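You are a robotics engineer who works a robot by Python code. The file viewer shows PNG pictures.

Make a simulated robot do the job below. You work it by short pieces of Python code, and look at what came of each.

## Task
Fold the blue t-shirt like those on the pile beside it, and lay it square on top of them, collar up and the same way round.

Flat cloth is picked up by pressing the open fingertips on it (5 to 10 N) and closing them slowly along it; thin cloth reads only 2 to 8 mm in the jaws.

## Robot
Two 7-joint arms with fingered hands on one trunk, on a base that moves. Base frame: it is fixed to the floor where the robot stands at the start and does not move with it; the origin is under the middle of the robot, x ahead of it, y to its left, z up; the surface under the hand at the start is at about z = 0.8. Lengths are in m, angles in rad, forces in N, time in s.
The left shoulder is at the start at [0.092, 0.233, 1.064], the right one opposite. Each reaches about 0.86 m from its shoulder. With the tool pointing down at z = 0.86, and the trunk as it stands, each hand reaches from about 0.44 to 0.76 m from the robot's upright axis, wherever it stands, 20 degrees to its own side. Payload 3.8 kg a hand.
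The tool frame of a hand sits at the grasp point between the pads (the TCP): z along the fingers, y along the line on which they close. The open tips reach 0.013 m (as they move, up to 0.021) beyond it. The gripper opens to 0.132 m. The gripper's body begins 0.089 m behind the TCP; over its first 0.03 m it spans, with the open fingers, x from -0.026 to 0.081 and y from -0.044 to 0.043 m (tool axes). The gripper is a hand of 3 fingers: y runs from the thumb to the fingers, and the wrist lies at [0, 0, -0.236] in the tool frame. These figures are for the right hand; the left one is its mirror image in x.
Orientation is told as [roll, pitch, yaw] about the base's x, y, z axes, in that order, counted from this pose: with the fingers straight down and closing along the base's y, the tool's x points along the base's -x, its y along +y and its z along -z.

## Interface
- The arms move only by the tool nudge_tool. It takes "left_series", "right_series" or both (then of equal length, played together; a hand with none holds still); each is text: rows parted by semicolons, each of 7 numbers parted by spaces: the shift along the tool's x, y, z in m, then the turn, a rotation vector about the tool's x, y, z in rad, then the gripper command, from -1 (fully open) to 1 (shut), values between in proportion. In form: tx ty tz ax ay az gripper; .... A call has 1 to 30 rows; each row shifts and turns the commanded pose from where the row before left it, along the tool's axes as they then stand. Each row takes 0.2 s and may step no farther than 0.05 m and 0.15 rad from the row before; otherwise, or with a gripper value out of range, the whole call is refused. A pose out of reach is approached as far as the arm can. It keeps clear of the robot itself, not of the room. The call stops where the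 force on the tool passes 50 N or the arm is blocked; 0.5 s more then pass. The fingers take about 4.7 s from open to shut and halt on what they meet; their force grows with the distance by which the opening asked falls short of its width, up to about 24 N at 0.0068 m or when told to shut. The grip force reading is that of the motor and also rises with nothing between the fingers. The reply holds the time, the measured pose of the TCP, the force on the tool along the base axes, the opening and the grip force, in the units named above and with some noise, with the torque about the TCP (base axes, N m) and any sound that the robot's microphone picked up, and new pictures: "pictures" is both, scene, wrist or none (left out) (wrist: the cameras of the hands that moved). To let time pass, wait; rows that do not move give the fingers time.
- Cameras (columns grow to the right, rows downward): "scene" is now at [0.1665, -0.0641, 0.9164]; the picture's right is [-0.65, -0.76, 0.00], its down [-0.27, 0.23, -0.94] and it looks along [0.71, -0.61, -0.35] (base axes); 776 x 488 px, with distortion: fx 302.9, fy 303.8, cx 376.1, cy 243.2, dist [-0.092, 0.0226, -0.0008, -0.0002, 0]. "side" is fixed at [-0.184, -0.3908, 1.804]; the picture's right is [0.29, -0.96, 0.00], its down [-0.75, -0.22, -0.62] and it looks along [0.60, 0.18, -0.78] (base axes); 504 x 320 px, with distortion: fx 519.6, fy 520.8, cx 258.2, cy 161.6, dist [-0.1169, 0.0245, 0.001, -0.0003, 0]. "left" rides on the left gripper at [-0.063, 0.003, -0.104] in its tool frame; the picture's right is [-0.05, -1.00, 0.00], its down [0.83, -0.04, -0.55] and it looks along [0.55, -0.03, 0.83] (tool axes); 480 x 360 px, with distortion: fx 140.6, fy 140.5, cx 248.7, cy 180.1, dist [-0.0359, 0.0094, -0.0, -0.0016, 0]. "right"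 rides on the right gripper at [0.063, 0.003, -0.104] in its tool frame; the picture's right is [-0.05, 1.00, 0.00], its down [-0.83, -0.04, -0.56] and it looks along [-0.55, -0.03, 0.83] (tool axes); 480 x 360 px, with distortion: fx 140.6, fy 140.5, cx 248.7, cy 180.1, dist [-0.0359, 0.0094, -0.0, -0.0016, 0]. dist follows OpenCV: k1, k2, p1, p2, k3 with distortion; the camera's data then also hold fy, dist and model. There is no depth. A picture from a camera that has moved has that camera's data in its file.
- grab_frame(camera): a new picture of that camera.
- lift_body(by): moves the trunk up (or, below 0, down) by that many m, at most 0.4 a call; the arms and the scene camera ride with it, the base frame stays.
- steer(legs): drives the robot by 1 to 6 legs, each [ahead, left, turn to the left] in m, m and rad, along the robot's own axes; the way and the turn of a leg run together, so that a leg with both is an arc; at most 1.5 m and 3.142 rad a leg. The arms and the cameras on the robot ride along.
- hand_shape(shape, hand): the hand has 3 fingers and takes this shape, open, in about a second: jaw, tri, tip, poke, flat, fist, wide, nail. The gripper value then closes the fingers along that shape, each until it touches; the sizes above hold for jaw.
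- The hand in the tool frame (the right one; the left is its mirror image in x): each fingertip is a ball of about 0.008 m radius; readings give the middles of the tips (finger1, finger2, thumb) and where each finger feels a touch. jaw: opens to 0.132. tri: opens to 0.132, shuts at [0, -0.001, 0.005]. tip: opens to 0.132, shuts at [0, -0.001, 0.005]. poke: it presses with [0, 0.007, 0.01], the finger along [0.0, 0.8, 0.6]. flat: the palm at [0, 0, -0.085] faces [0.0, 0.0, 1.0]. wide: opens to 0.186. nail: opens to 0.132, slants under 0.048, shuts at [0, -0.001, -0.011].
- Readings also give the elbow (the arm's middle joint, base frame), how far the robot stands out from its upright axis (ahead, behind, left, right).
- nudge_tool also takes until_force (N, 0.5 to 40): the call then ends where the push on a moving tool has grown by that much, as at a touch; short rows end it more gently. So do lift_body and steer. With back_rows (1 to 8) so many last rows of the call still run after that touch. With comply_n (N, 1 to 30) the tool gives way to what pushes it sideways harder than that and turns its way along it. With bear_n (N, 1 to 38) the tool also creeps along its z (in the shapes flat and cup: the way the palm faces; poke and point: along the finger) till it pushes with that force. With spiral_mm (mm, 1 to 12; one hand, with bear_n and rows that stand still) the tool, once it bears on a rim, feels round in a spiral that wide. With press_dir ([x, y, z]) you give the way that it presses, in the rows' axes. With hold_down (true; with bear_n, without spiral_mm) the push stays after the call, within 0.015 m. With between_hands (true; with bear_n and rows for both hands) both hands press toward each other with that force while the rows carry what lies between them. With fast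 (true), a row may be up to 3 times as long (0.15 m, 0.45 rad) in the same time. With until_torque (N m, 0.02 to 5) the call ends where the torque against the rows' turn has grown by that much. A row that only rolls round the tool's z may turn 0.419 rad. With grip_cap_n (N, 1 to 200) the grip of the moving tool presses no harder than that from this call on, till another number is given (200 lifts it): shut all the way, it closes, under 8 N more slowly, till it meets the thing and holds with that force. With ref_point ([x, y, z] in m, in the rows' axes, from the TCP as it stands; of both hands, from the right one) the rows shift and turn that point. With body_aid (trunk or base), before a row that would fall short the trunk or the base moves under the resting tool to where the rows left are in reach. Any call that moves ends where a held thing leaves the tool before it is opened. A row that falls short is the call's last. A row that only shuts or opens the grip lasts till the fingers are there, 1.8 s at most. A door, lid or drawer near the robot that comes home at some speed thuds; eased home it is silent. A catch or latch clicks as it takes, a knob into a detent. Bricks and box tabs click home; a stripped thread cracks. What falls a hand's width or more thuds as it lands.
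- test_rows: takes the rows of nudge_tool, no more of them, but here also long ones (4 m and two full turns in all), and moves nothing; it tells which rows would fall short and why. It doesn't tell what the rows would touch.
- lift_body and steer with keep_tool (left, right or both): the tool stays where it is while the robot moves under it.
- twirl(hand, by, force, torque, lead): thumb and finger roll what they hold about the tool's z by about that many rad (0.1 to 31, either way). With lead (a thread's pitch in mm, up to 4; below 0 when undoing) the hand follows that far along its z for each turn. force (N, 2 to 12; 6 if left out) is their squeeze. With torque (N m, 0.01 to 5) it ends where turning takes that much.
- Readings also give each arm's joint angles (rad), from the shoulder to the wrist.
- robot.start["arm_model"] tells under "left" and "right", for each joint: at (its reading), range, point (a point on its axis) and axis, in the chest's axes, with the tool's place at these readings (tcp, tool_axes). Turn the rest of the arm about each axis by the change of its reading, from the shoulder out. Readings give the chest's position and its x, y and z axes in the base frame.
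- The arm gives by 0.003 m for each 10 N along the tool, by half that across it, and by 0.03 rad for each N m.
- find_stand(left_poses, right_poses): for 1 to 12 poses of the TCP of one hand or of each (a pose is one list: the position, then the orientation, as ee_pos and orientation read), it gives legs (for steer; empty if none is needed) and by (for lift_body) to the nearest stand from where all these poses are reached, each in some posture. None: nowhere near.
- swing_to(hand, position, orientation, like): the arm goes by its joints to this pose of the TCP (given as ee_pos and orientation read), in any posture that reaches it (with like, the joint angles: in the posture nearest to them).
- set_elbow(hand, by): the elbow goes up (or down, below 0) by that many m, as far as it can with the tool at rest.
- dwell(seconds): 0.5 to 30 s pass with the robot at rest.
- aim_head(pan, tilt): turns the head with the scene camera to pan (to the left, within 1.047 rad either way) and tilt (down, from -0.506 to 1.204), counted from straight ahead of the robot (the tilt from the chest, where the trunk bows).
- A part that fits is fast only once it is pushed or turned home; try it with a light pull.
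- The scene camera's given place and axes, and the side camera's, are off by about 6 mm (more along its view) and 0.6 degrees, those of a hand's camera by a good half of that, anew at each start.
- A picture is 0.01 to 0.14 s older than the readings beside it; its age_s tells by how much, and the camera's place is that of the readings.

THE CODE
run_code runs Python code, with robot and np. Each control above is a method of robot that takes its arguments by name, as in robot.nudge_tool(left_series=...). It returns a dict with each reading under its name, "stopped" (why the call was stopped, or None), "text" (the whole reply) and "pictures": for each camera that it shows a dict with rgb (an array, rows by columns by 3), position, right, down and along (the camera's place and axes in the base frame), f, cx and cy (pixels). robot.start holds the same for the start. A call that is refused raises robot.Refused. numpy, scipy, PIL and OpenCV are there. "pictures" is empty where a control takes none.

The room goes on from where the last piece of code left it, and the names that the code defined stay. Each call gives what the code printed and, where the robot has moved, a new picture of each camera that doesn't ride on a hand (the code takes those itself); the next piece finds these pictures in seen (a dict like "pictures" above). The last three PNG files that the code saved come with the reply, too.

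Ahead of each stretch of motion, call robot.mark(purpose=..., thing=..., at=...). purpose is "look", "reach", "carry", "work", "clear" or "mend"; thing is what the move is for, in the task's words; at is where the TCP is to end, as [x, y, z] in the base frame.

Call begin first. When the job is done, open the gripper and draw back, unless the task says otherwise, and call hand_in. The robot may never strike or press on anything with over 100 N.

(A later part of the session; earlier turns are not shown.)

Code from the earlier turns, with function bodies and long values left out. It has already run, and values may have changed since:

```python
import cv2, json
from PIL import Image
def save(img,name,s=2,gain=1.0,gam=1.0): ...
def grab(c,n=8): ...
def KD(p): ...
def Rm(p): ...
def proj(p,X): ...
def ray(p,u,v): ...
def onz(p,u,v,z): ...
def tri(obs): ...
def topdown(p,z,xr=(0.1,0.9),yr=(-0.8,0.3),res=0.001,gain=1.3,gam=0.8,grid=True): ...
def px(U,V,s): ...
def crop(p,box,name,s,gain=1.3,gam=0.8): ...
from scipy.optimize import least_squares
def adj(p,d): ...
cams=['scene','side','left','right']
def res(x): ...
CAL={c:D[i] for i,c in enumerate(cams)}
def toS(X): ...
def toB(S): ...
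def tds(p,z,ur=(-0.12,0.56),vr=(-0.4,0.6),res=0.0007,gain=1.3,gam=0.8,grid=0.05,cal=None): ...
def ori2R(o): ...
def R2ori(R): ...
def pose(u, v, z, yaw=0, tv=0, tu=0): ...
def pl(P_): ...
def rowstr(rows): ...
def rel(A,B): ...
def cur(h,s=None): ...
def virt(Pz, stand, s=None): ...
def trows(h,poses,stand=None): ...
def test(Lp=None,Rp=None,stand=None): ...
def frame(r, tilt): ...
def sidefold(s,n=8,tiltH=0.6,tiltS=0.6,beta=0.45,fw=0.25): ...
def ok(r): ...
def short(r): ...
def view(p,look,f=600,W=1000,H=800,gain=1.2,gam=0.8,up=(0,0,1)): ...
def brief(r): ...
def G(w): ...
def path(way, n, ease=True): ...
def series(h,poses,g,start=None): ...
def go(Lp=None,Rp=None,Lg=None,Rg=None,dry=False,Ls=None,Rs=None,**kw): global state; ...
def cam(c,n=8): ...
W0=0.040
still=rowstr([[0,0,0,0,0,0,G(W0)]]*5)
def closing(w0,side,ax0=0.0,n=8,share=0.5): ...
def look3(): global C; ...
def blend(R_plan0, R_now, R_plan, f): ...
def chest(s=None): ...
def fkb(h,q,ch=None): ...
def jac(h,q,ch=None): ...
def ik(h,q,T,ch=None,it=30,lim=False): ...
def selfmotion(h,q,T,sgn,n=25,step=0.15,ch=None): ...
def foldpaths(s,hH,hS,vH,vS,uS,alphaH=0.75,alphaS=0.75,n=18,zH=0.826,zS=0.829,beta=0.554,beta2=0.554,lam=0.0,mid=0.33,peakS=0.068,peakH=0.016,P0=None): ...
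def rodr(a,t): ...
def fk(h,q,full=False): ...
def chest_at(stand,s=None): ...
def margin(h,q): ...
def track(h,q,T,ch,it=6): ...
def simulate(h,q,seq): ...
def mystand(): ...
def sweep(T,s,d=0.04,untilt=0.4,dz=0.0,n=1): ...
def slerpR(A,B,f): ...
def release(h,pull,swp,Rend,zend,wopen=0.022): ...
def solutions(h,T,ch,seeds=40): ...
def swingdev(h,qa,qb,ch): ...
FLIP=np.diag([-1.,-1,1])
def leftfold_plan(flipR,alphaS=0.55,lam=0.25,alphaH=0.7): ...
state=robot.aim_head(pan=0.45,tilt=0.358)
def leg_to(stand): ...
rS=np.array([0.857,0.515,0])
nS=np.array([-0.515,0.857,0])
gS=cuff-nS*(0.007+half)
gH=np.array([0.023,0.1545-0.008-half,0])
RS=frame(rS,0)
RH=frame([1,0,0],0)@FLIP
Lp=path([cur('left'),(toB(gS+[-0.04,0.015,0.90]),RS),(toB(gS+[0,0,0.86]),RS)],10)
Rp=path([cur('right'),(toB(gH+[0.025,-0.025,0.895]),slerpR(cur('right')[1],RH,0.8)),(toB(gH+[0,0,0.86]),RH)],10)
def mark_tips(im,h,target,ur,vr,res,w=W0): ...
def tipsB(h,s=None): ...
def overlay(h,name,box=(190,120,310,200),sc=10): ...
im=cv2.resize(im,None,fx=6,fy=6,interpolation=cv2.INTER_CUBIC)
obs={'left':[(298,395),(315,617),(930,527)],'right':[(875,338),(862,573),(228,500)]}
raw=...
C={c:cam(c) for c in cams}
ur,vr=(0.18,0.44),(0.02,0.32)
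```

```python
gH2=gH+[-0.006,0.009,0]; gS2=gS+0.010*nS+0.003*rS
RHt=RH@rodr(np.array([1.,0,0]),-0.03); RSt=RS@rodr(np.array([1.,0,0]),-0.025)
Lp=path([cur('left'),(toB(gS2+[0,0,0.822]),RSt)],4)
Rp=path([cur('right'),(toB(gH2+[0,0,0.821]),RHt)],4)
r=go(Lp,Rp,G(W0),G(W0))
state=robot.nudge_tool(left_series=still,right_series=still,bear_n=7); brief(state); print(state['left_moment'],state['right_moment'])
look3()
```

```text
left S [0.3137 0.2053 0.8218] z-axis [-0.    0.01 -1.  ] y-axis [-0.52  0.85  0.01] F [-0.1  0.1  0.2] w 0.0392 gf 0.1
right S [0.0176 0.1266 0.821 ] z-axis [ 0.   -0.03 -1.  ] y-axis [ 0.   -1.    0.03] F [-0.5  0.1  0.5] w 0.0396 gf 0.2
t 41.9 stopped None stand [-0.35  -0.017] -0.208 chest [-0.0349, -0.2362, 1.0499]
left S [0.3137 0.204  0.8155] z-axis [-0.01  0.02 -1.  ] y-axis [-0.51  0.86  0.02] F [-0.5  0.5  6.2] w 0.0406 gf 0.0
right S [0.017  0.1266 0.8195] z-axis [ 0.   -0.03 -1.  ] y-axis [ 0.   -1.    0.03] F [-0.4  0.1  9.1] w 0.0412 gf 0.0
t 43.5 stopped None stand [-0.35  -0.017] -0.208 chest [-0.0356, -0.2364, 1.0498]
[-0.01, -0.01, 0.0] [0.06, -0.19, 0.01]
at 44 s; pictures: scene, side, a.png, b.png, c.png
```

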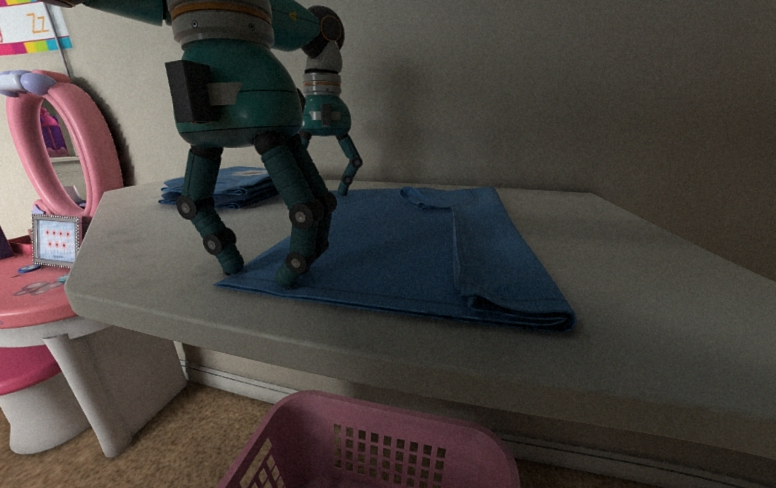

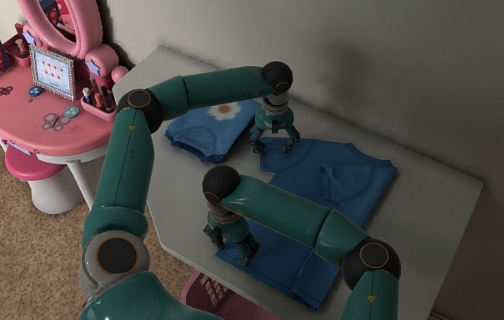

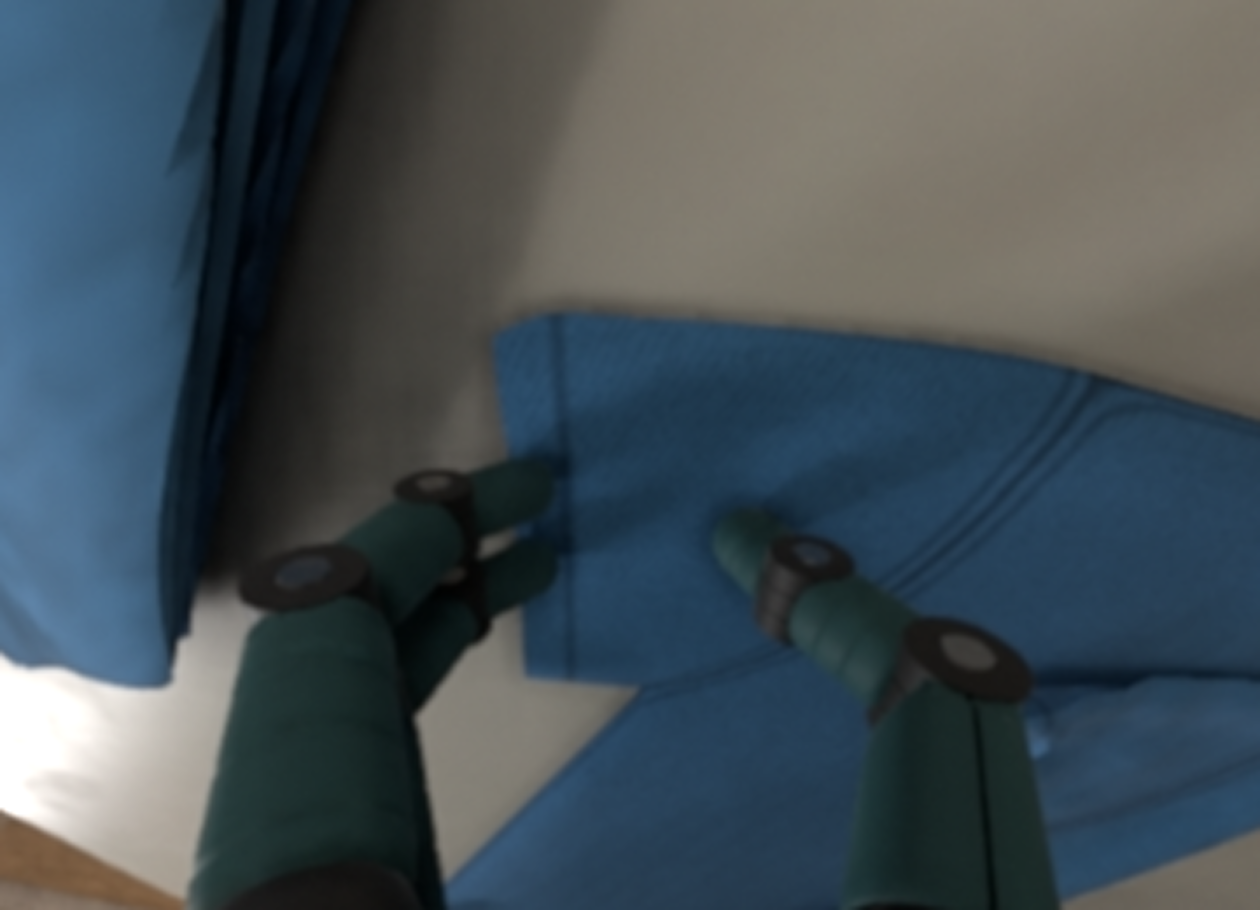

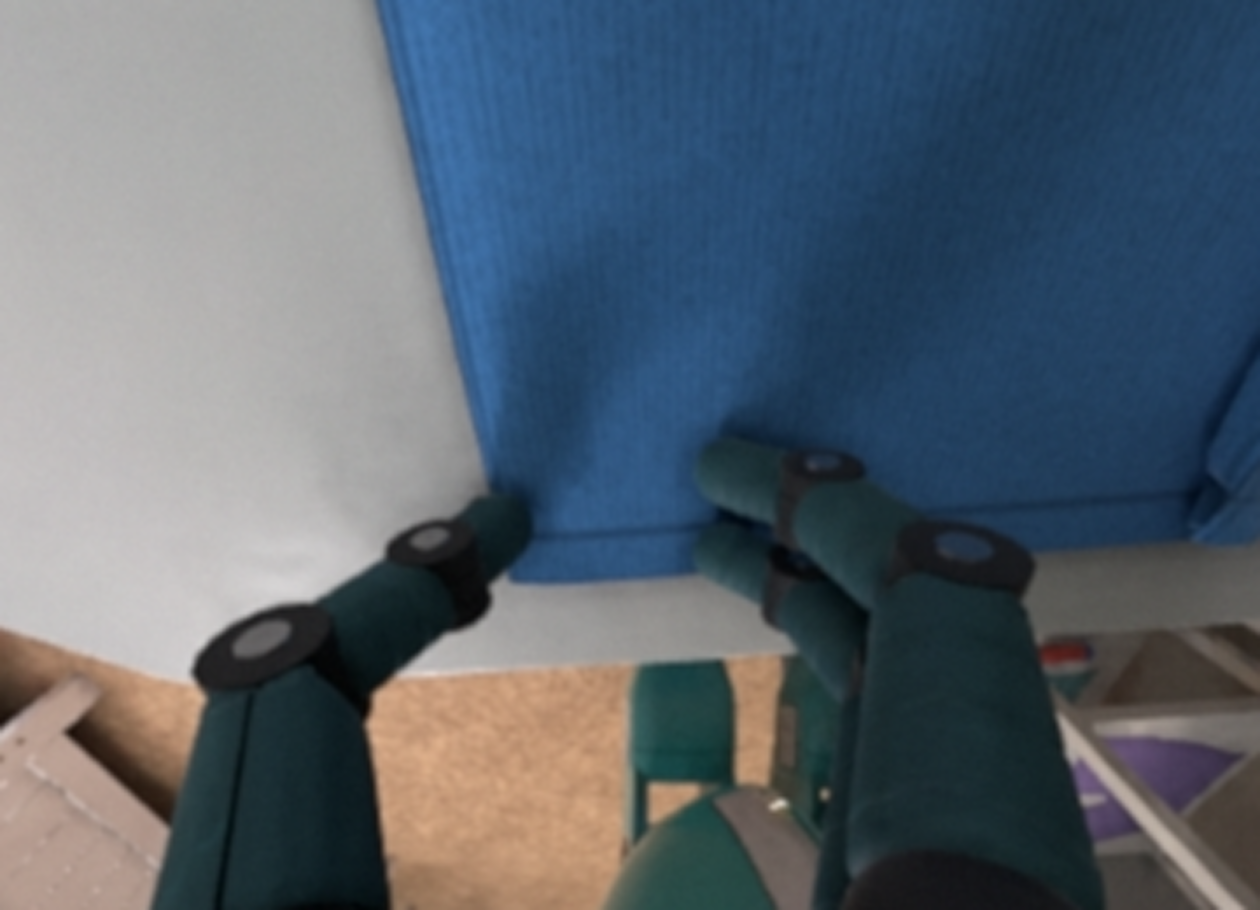

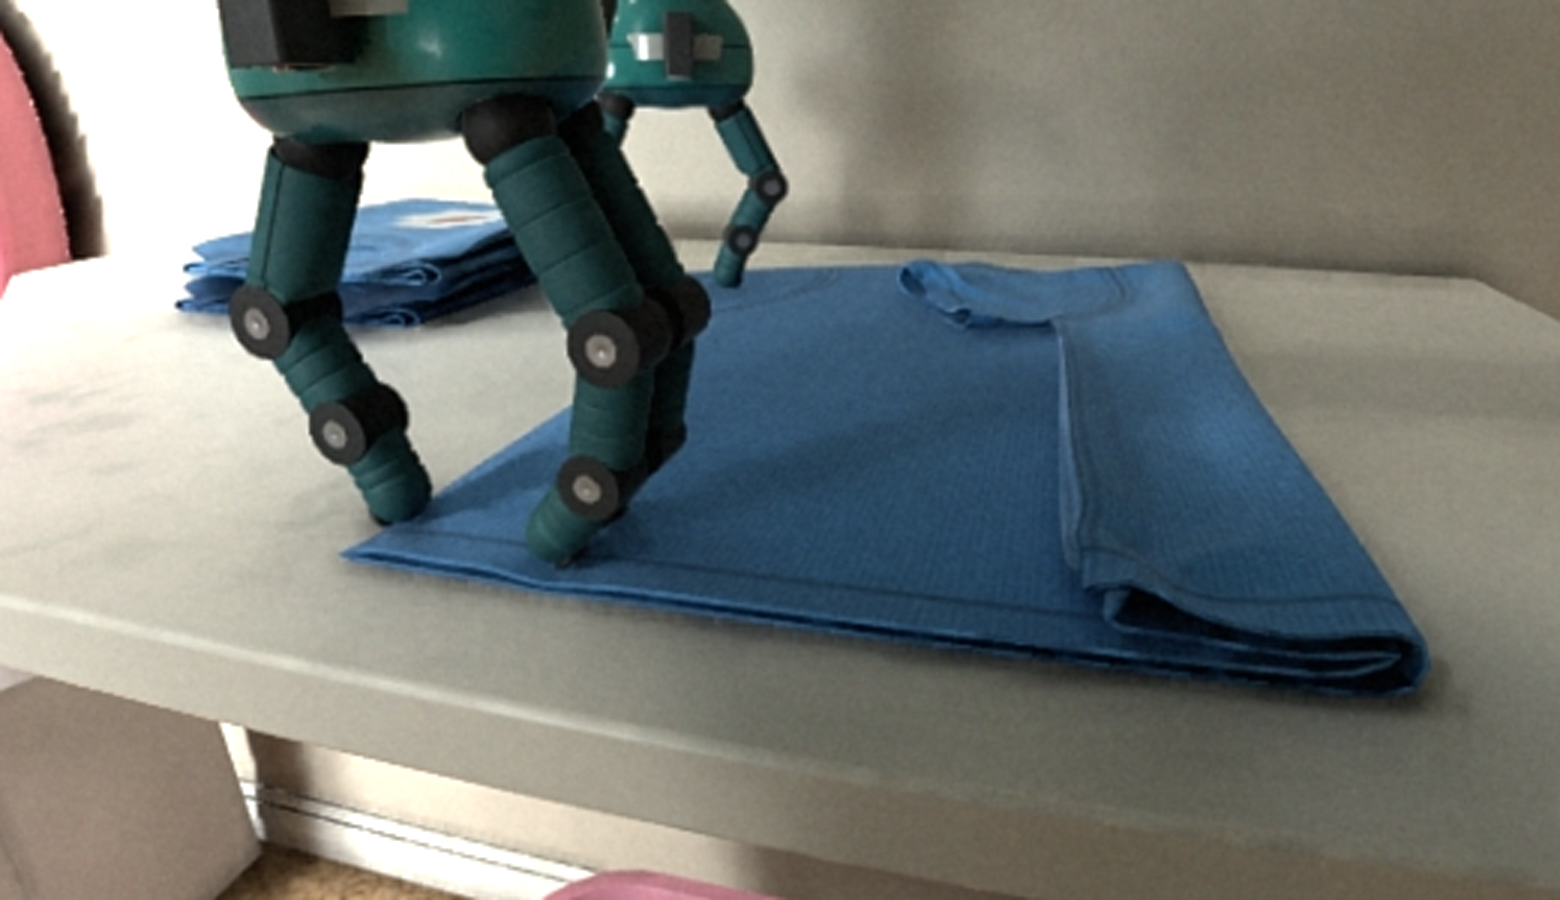

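```python
def closing(w0,side,ax0=0.0,n=8,share=0.5):
    rows=[]
    ws=np.linspace(w0,0,n+1)[1:]; dw=w0/n
    for i,w in enumerate(ws):
        rows.append([0,side*share*dw*(1 if w>0.004 else 0),0,ax0 if i==0 else 0,0,0,G(w)])
    rows+= [[0,0,0,0,0,0,1]]*2
    return rowstr(rows)
state=robot.nudge_tool(left_series=closing(W0,-1,0,share=0.62),right_series=closing(W0,1,0,share=0.65),bear_n=7); brief(state)
print(state['left_fingertips'],state['right_fingertips'])
look3()
```

```text
left S [0.3248 0.1868 0.8134] z-axis [-0.01  0.02 -1.  ] y-axis [-0.51  0.86  0.02] F [-1.9  1.3  7.1] w 0.009 gf 23.6
right S [0.0166 0.1051 0.818 ] z-axis [ 0.   -0.03 -1.  ] y-axis [ 0.   -1.    0.03] F [0.1 2.4 7.8] w 0.0084 gf 23.5
t 46.0 stopped None stand [-0.35  -0.017] -0.208 chest [-0.0357, -0.236, 1.0498]
[[-0.0128, 0.0079, 0.003], [0.0122, 0.0095, 0.0029], [0.0002, -0.0046, -0.0001]] [[0.0111, 0.007, 0.0035], [-0.0125, 0.0083, 0.0034], [-0.0004, -0.0052, 0.0]]
at 46 s; pictures: scene, side, a.png, b.png, c.png
```

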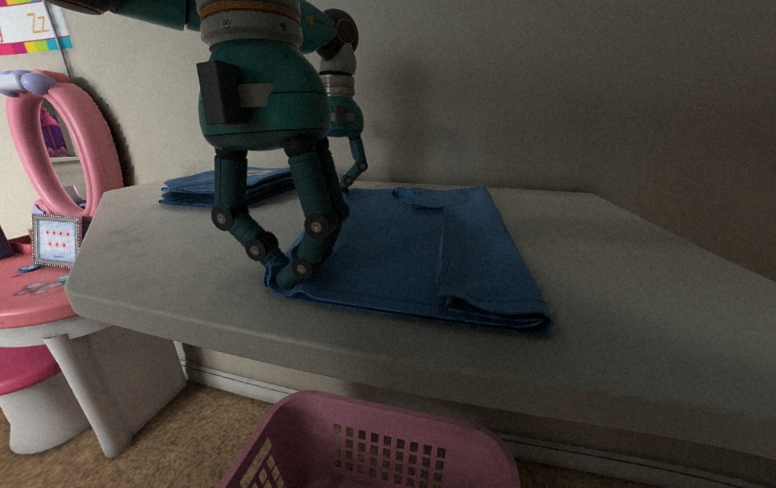

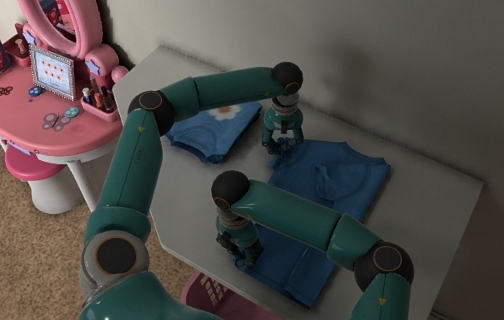

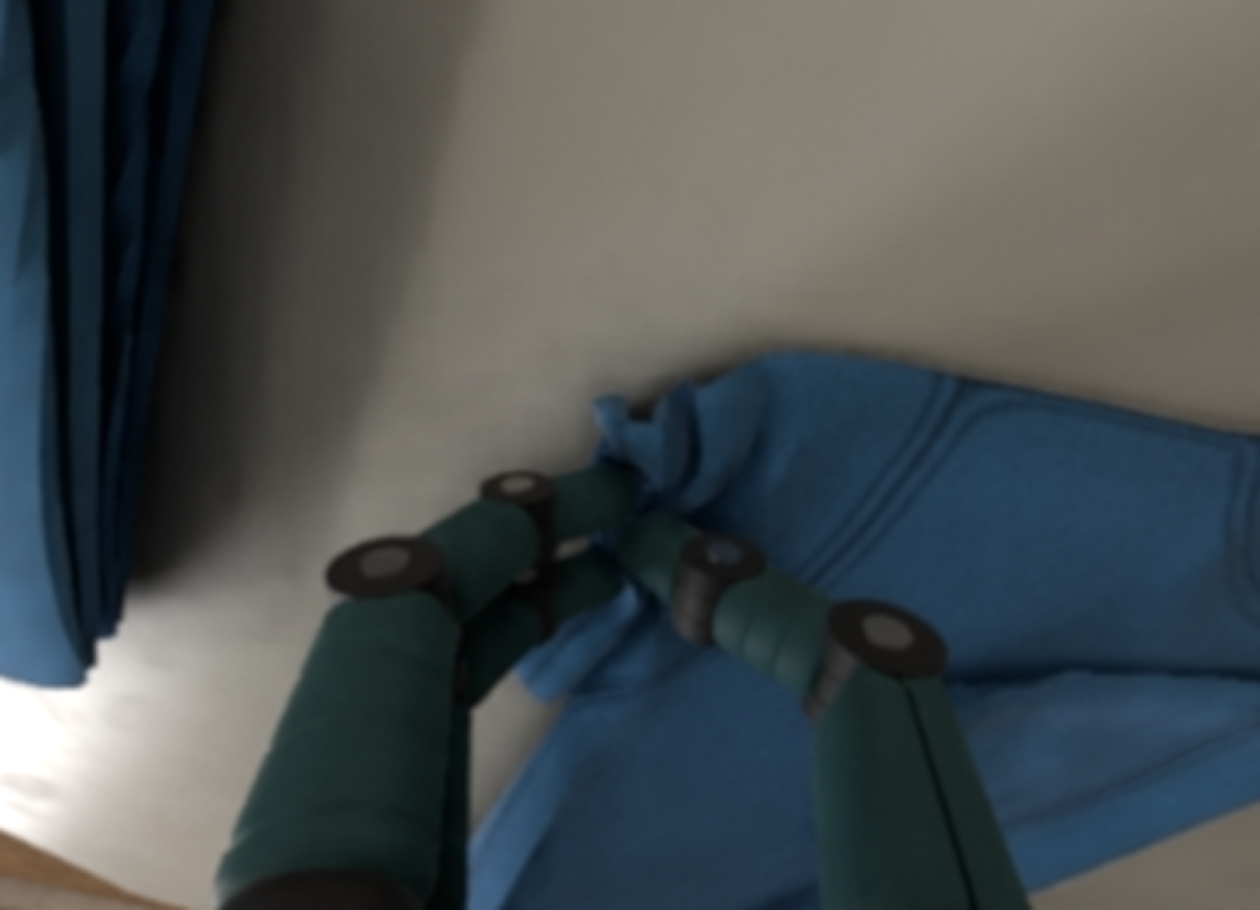

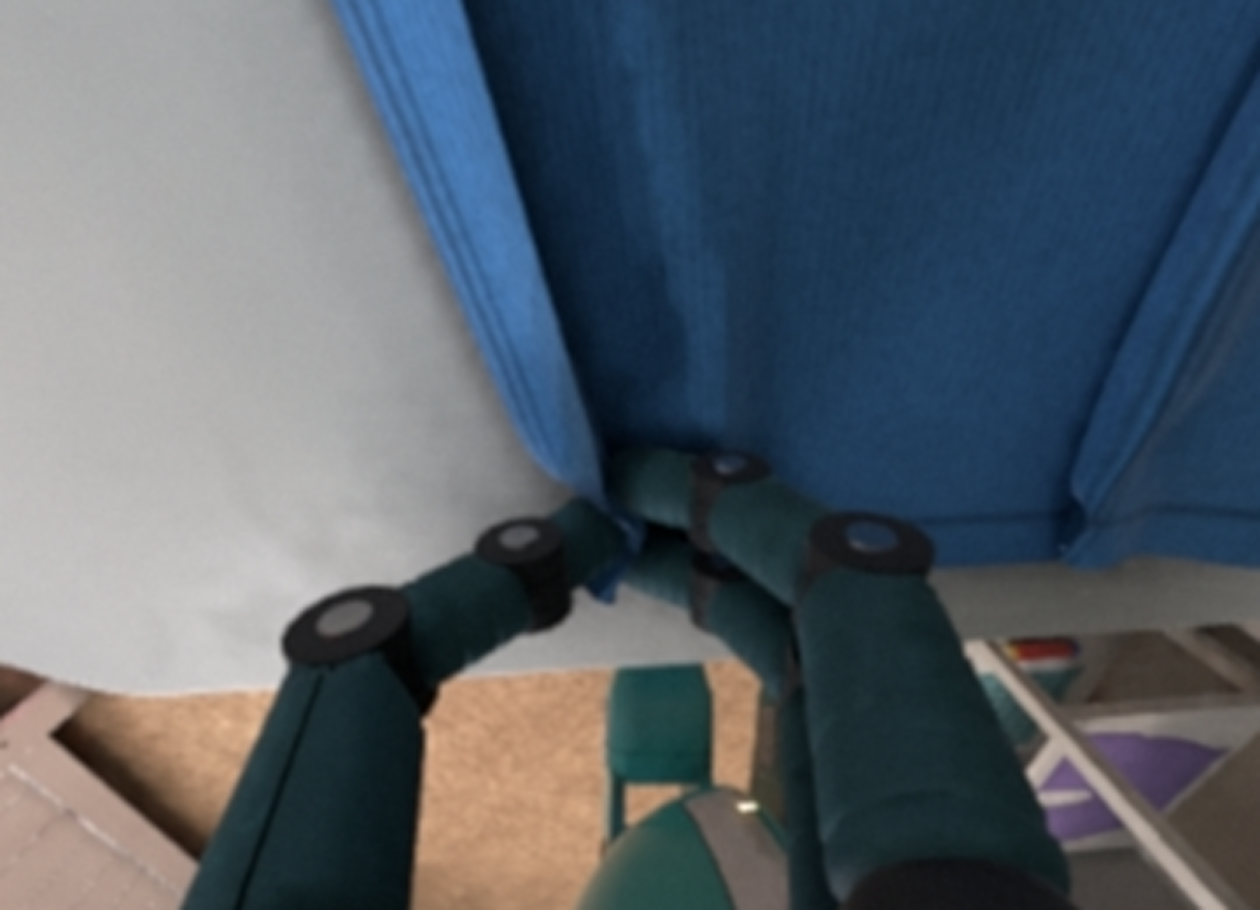

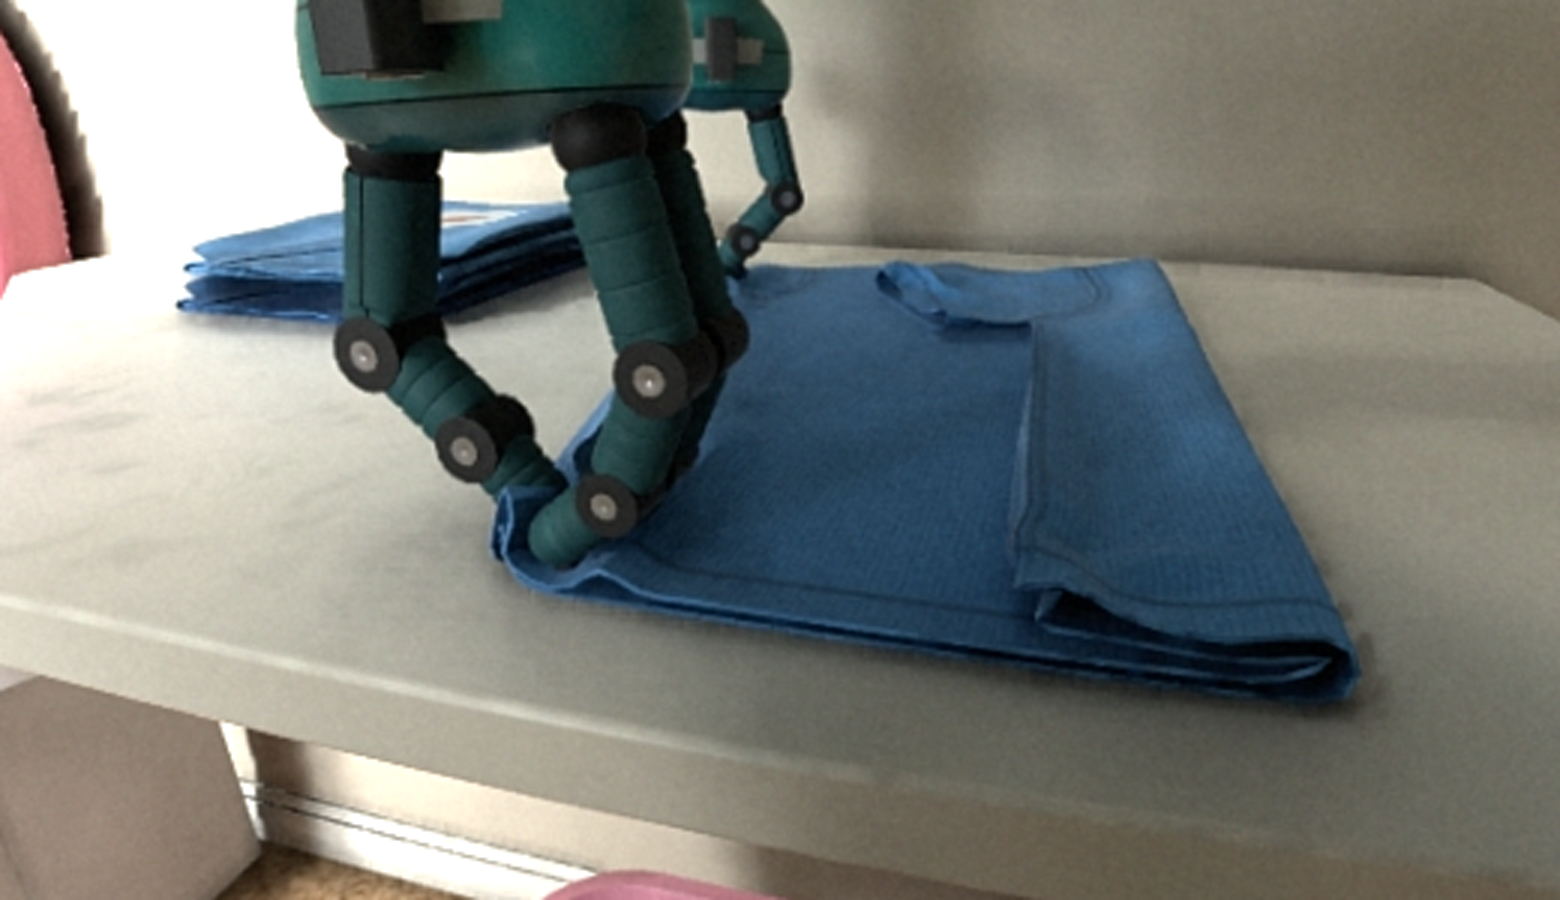

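```python
Image.fromarray(tds(C['side'],0.8036,ur=(-0.06,0.52),vr=(-0.25,0.35),res=0.0006,gain=1.6)).save('b.png')
Image.fromarray(tds(C['scene'],0.8036,ur=(-0.06,0.52),vr=(-0.25,0.35),res=0.0006,gain=2)).save('c.png')
```

```text
at 46 s; pictures: b.png, c.png
```

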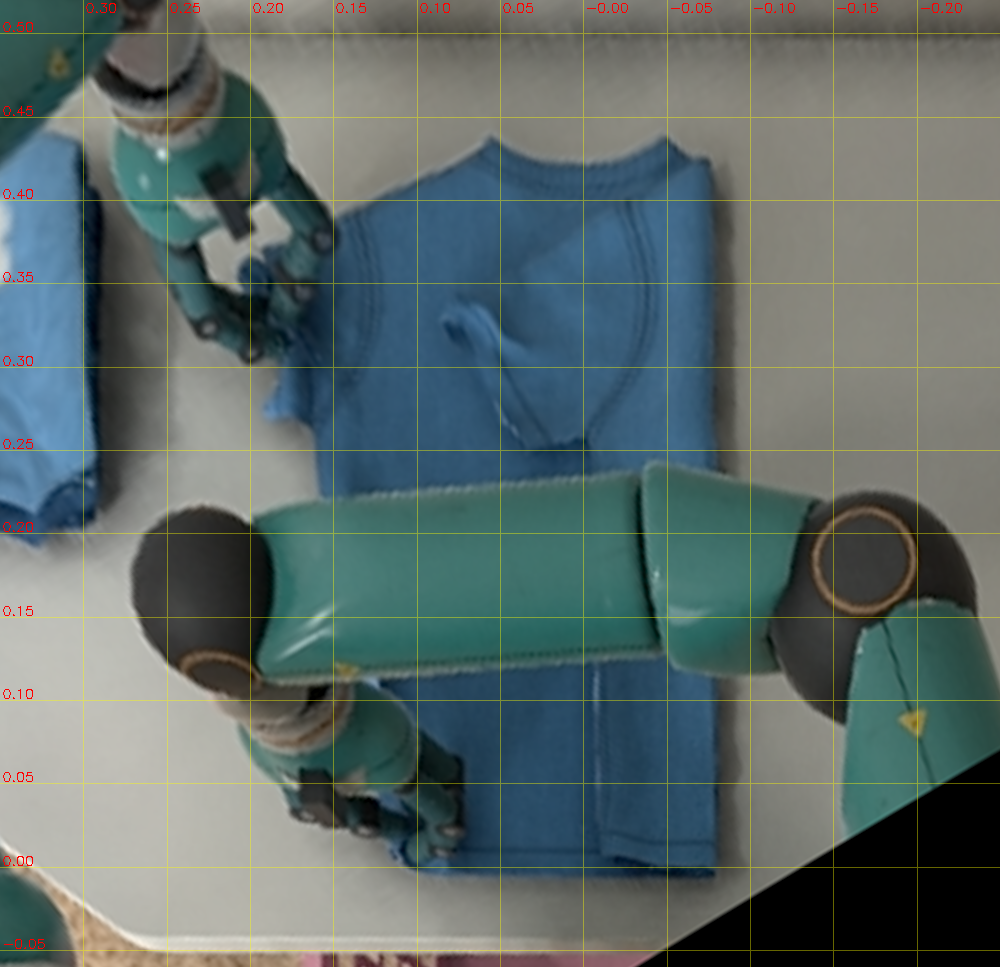

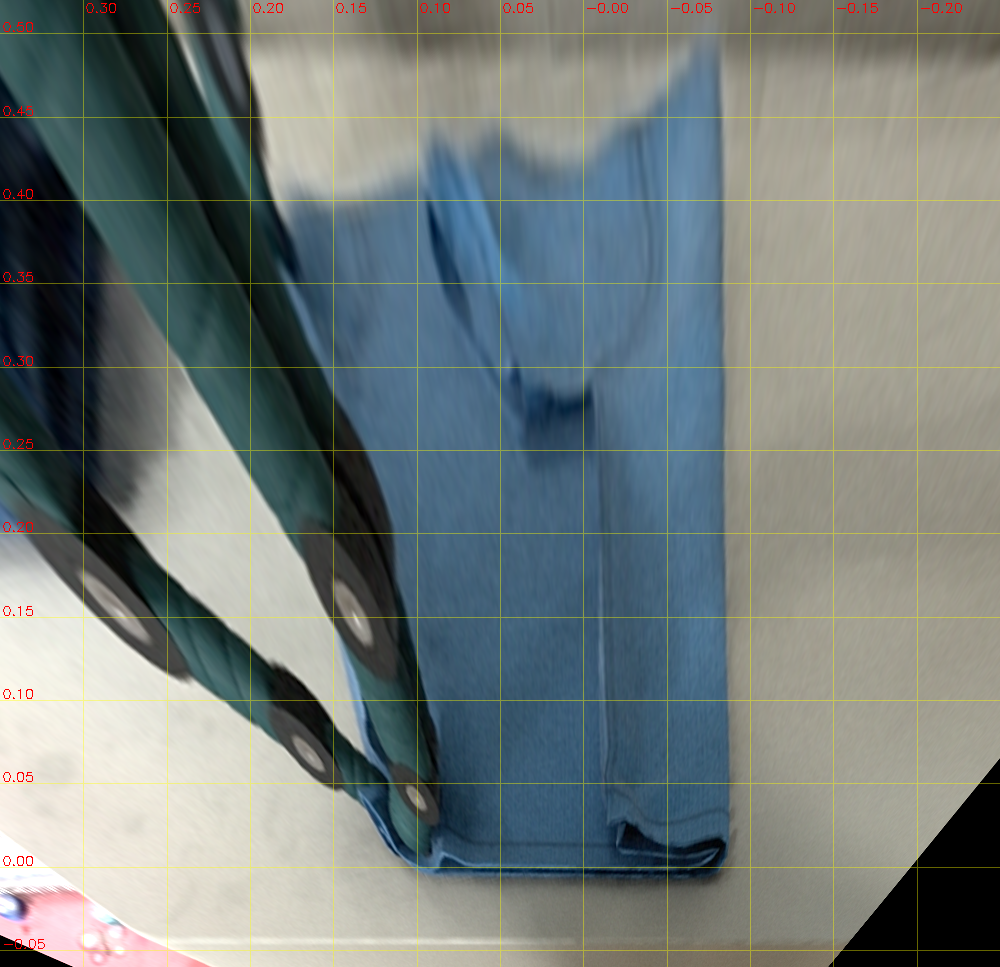

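```python
pH,RH0=cur('right')
H,S_=foldpaths(1,'right','left',0.053,-0.004,0.323,alphaH=0.72,alphaS=0.6,beta=0.54,beta2=0.55,lam=0.15,mid=0.25,n=16,zH=0.830,zS=0.837,peakH=0.018,peakS=0.07,P0=((pH,RH0@FLIP),cur('left')))
H=[(a,b@FLIP) for a,b in H]
print(max(np.linalg.norm(rel(a,b)[3:]) for a,b in zip(S_[:-1],S_[1:])))
robot.mark(purpose='work',thing='blue t-shirt: fold the left side in',at=[float(x) for x in S_[-1][0]])
r=go(S_,H,1,1)
if r:
    look3()
    Image.fromarray(tds(C['side'],0.808,ur=(-0.06,0.52),vr=(-0.25,0.35),res=0.0006,gain=1.6)).save('d.png')
```

```text
0.12643850506665164
left S [ 0.3234 -0.0043  0.8332] z-axis [ 0.4   0.42 -0.82] y-axis [0.36 0.75 0.56] F [-0.4  0.1  0.3] w 0.0076 gf 23.9
right S [0.0172 0.0521 0.8265] z-axis [-0.    0.66 -0.75] y-axis [ 0.   -0.75 -0.66] F [-0.4  0.1 -0.4] w 0.0066 gf 24.3
t 49.7 stopped None stand [-0.35  -0.017] -0.208 chest [-0.0349, -0.2363, 1.0497]
at 50 s; pictures: scene, side, b.png, c.png, d.png
```

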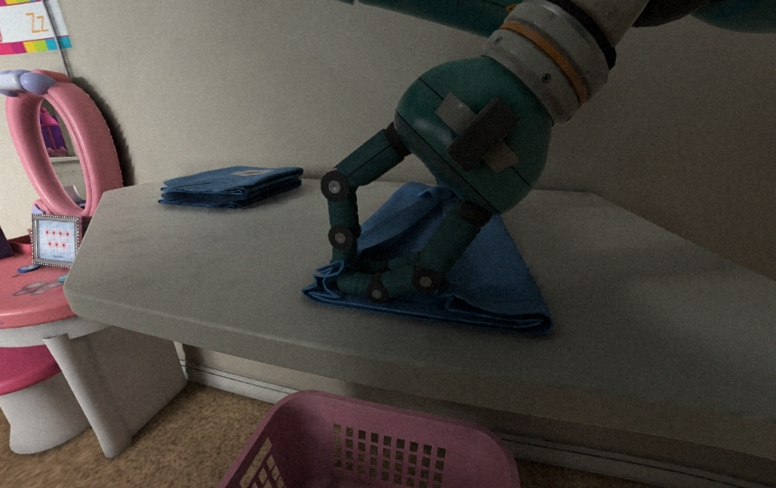

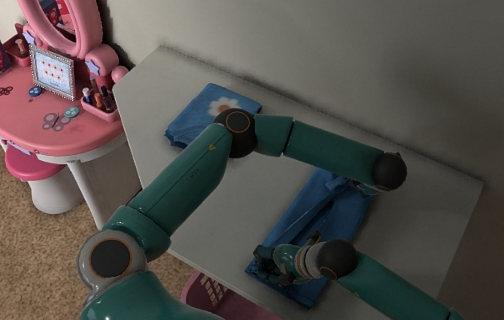

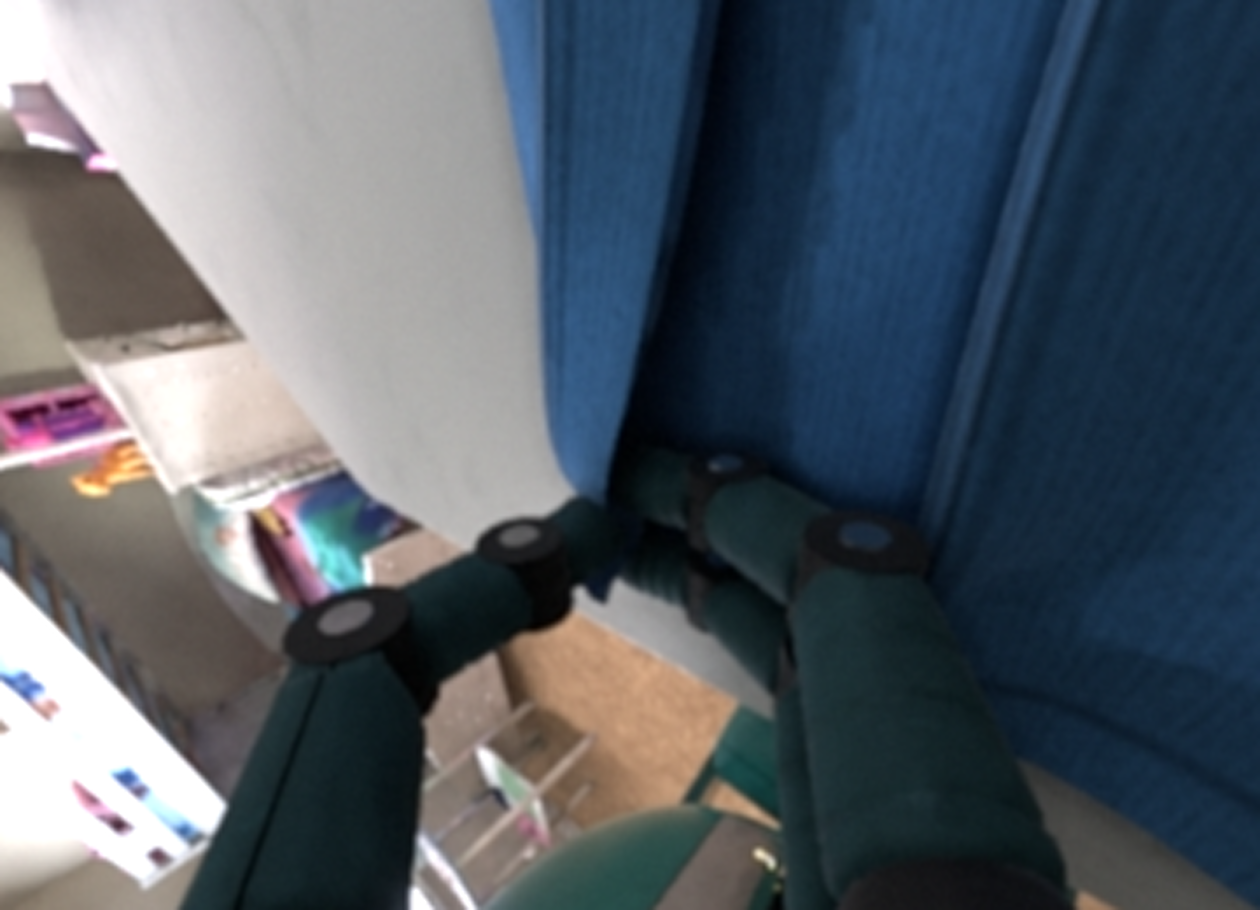

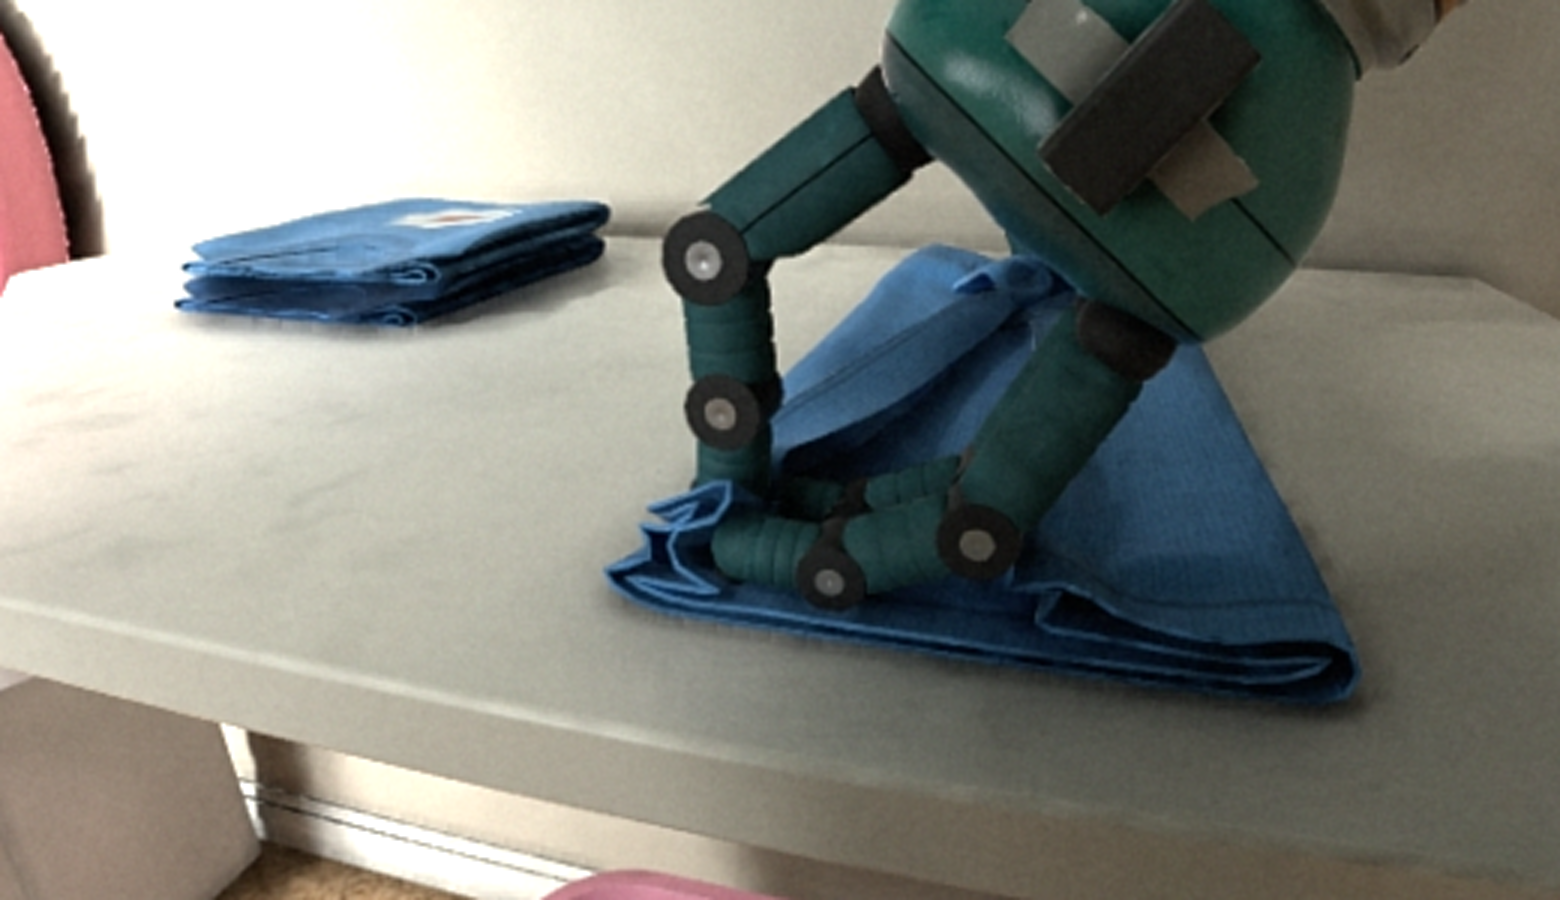

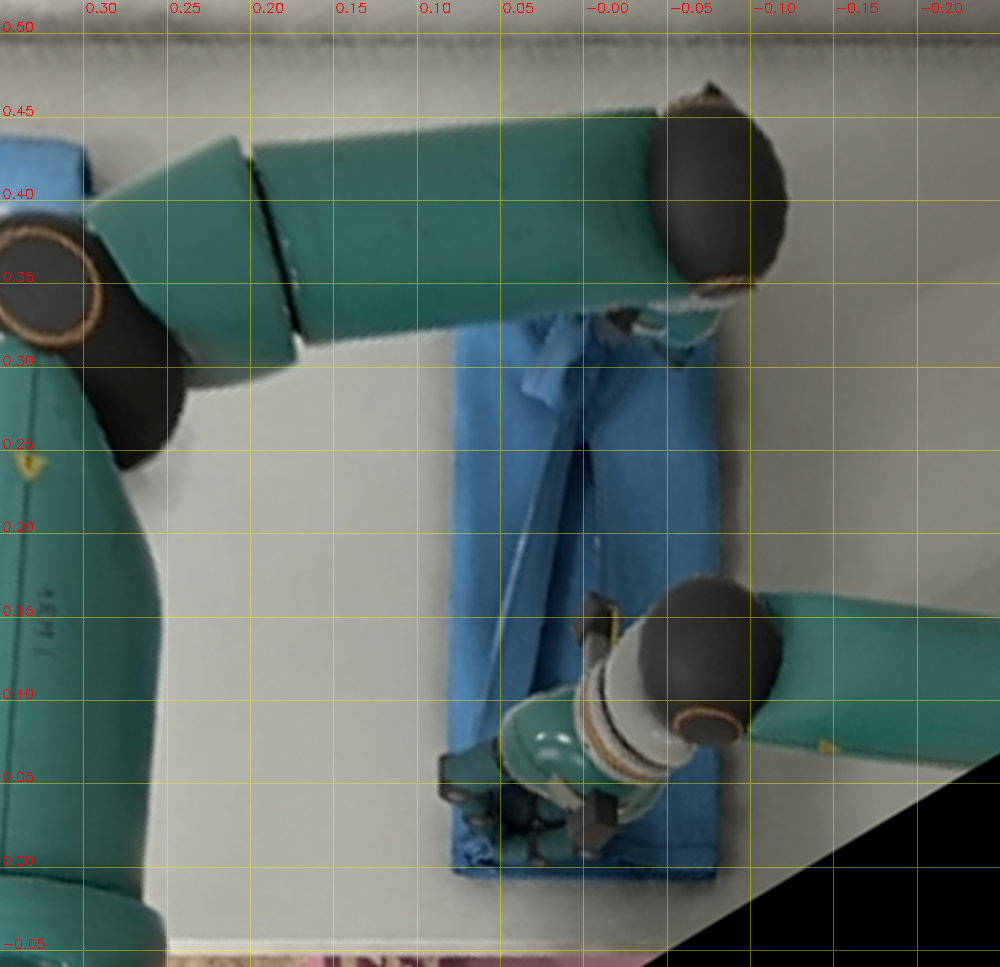

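```python
save(C['left']['rgb'][0:300,40:440],'a.png',3.2,1.3)
Image.fromarray(tds(C['left'],0.812,ur=(0.1,0.5),vr=(-0.2,0.2),res=0.0005,gain=1.3,grid=0.02)).save('b.png')
for U,V in [(605,573),(1360,675),(790,385),(885,285),(920,250),(1205,365),(1290,530)]:
    print(toS(onz(C['scene'],100+U/3,100+V/3,0.812)).round(3))
```

```text
[-0.006  0.074  0.812]
[-0.007 -0.08   0.812]
[0.134 0.073 0.812]
[0.312 0.073 0.812]
[0.427 0.072 0.812]
[ 0.198 -0.077  0.812]
[ 0.054 -0.08   0.812]
at 50 s; pictures: a.png, b.png
```

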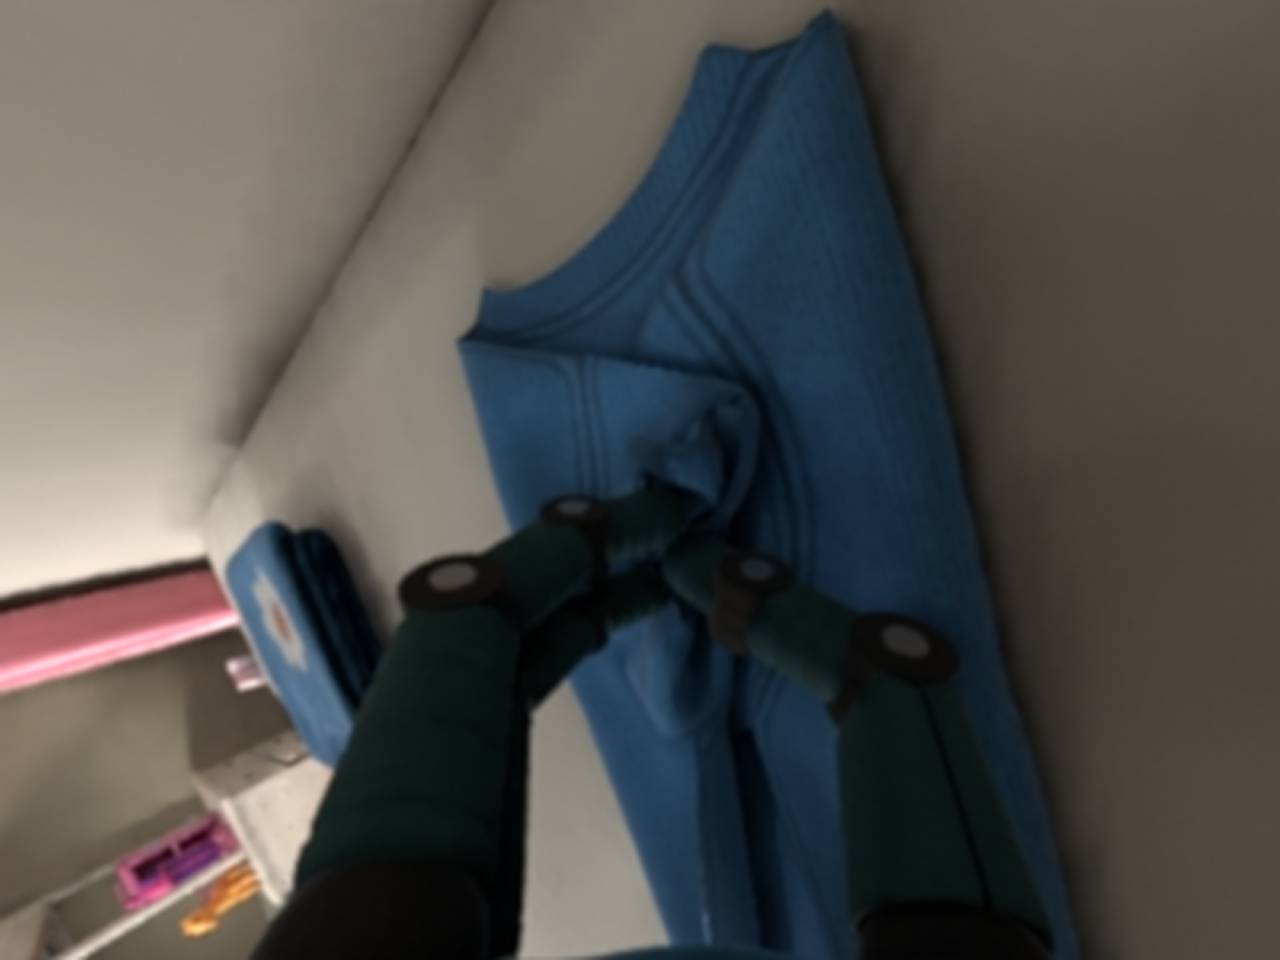

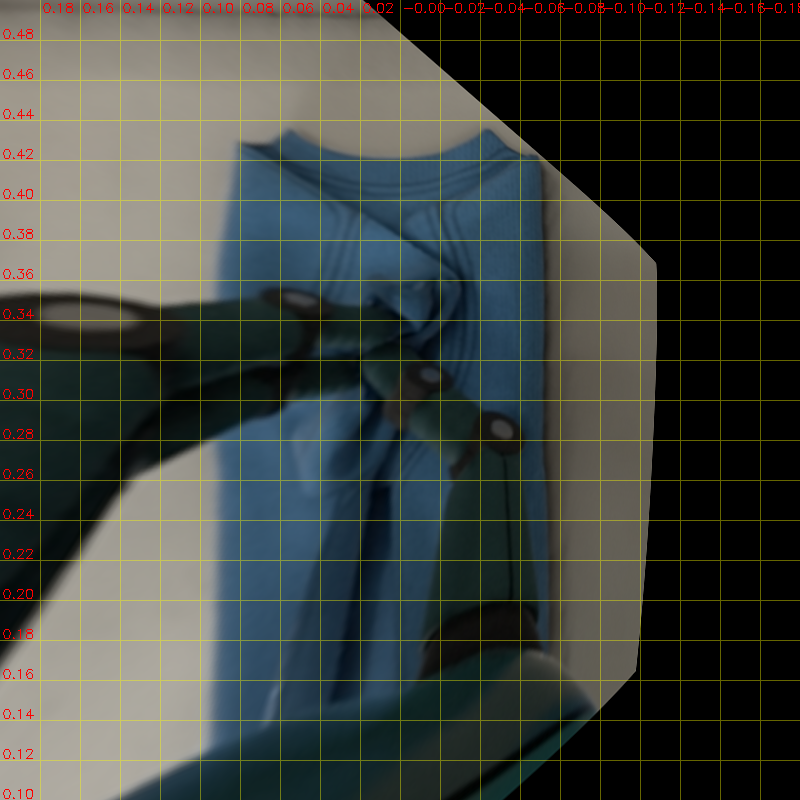

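```python
TH,gh=release('right',[0,0.014,0.001],[0,-0.062,0],frame([1,0,0],-0.05)@FLIP,0.830)
TS,gs=release('left',[0,0.018,0.001],[-0.022,-0.08,0],frame([np.cos(.55),-np.sin(.55),0.0],0.08),0.832)
robot.mark(purpose='work',thing='blue t-shirt: lay the left flap flat',at=[float(x) for x in TS[-1][0]])
r=go(TS[:7],TH[:7],gs[:7],gh[:7])
look3()
for U,V in [(605,573),(1360,675)]:
    print(toS(onz(C['scene'],100+U/3,100+V/3,0.812)).round(3))
Image.fromarray(tds(C['left'],0.812,ur=(0.1,0.5),vr=(-0.2,0.2),res=0.0005,gain=1.3,grid=0.02)).save('b.png')
```

```text
left S [ 0.3192 -0.0025  0.837 ] z-axis [ 0.2   0.22 -0.95] y-axis [0.48 0.83 0.29] F [-0.   0.1 -0.2] w 0.0214 gf 0.0
right S [0.0165 0.0535 0.8307] z-axis [ 0.    0.27 -0.96] y-axis [ 0.   -0.96 -0.27] F [-0.6  0.9 -0.6] w 0.023 gf 0.1
t 51.6 stopped None stand [-0.35  -0.017] -0.208 chest [-0.0349, -0.2362, 1.0497]
[-0.006  0.074  0.812]
[-0.007 -0.08   0.812]
at 52 s; pictures: scene, side, a.png, c.png, b.png
```

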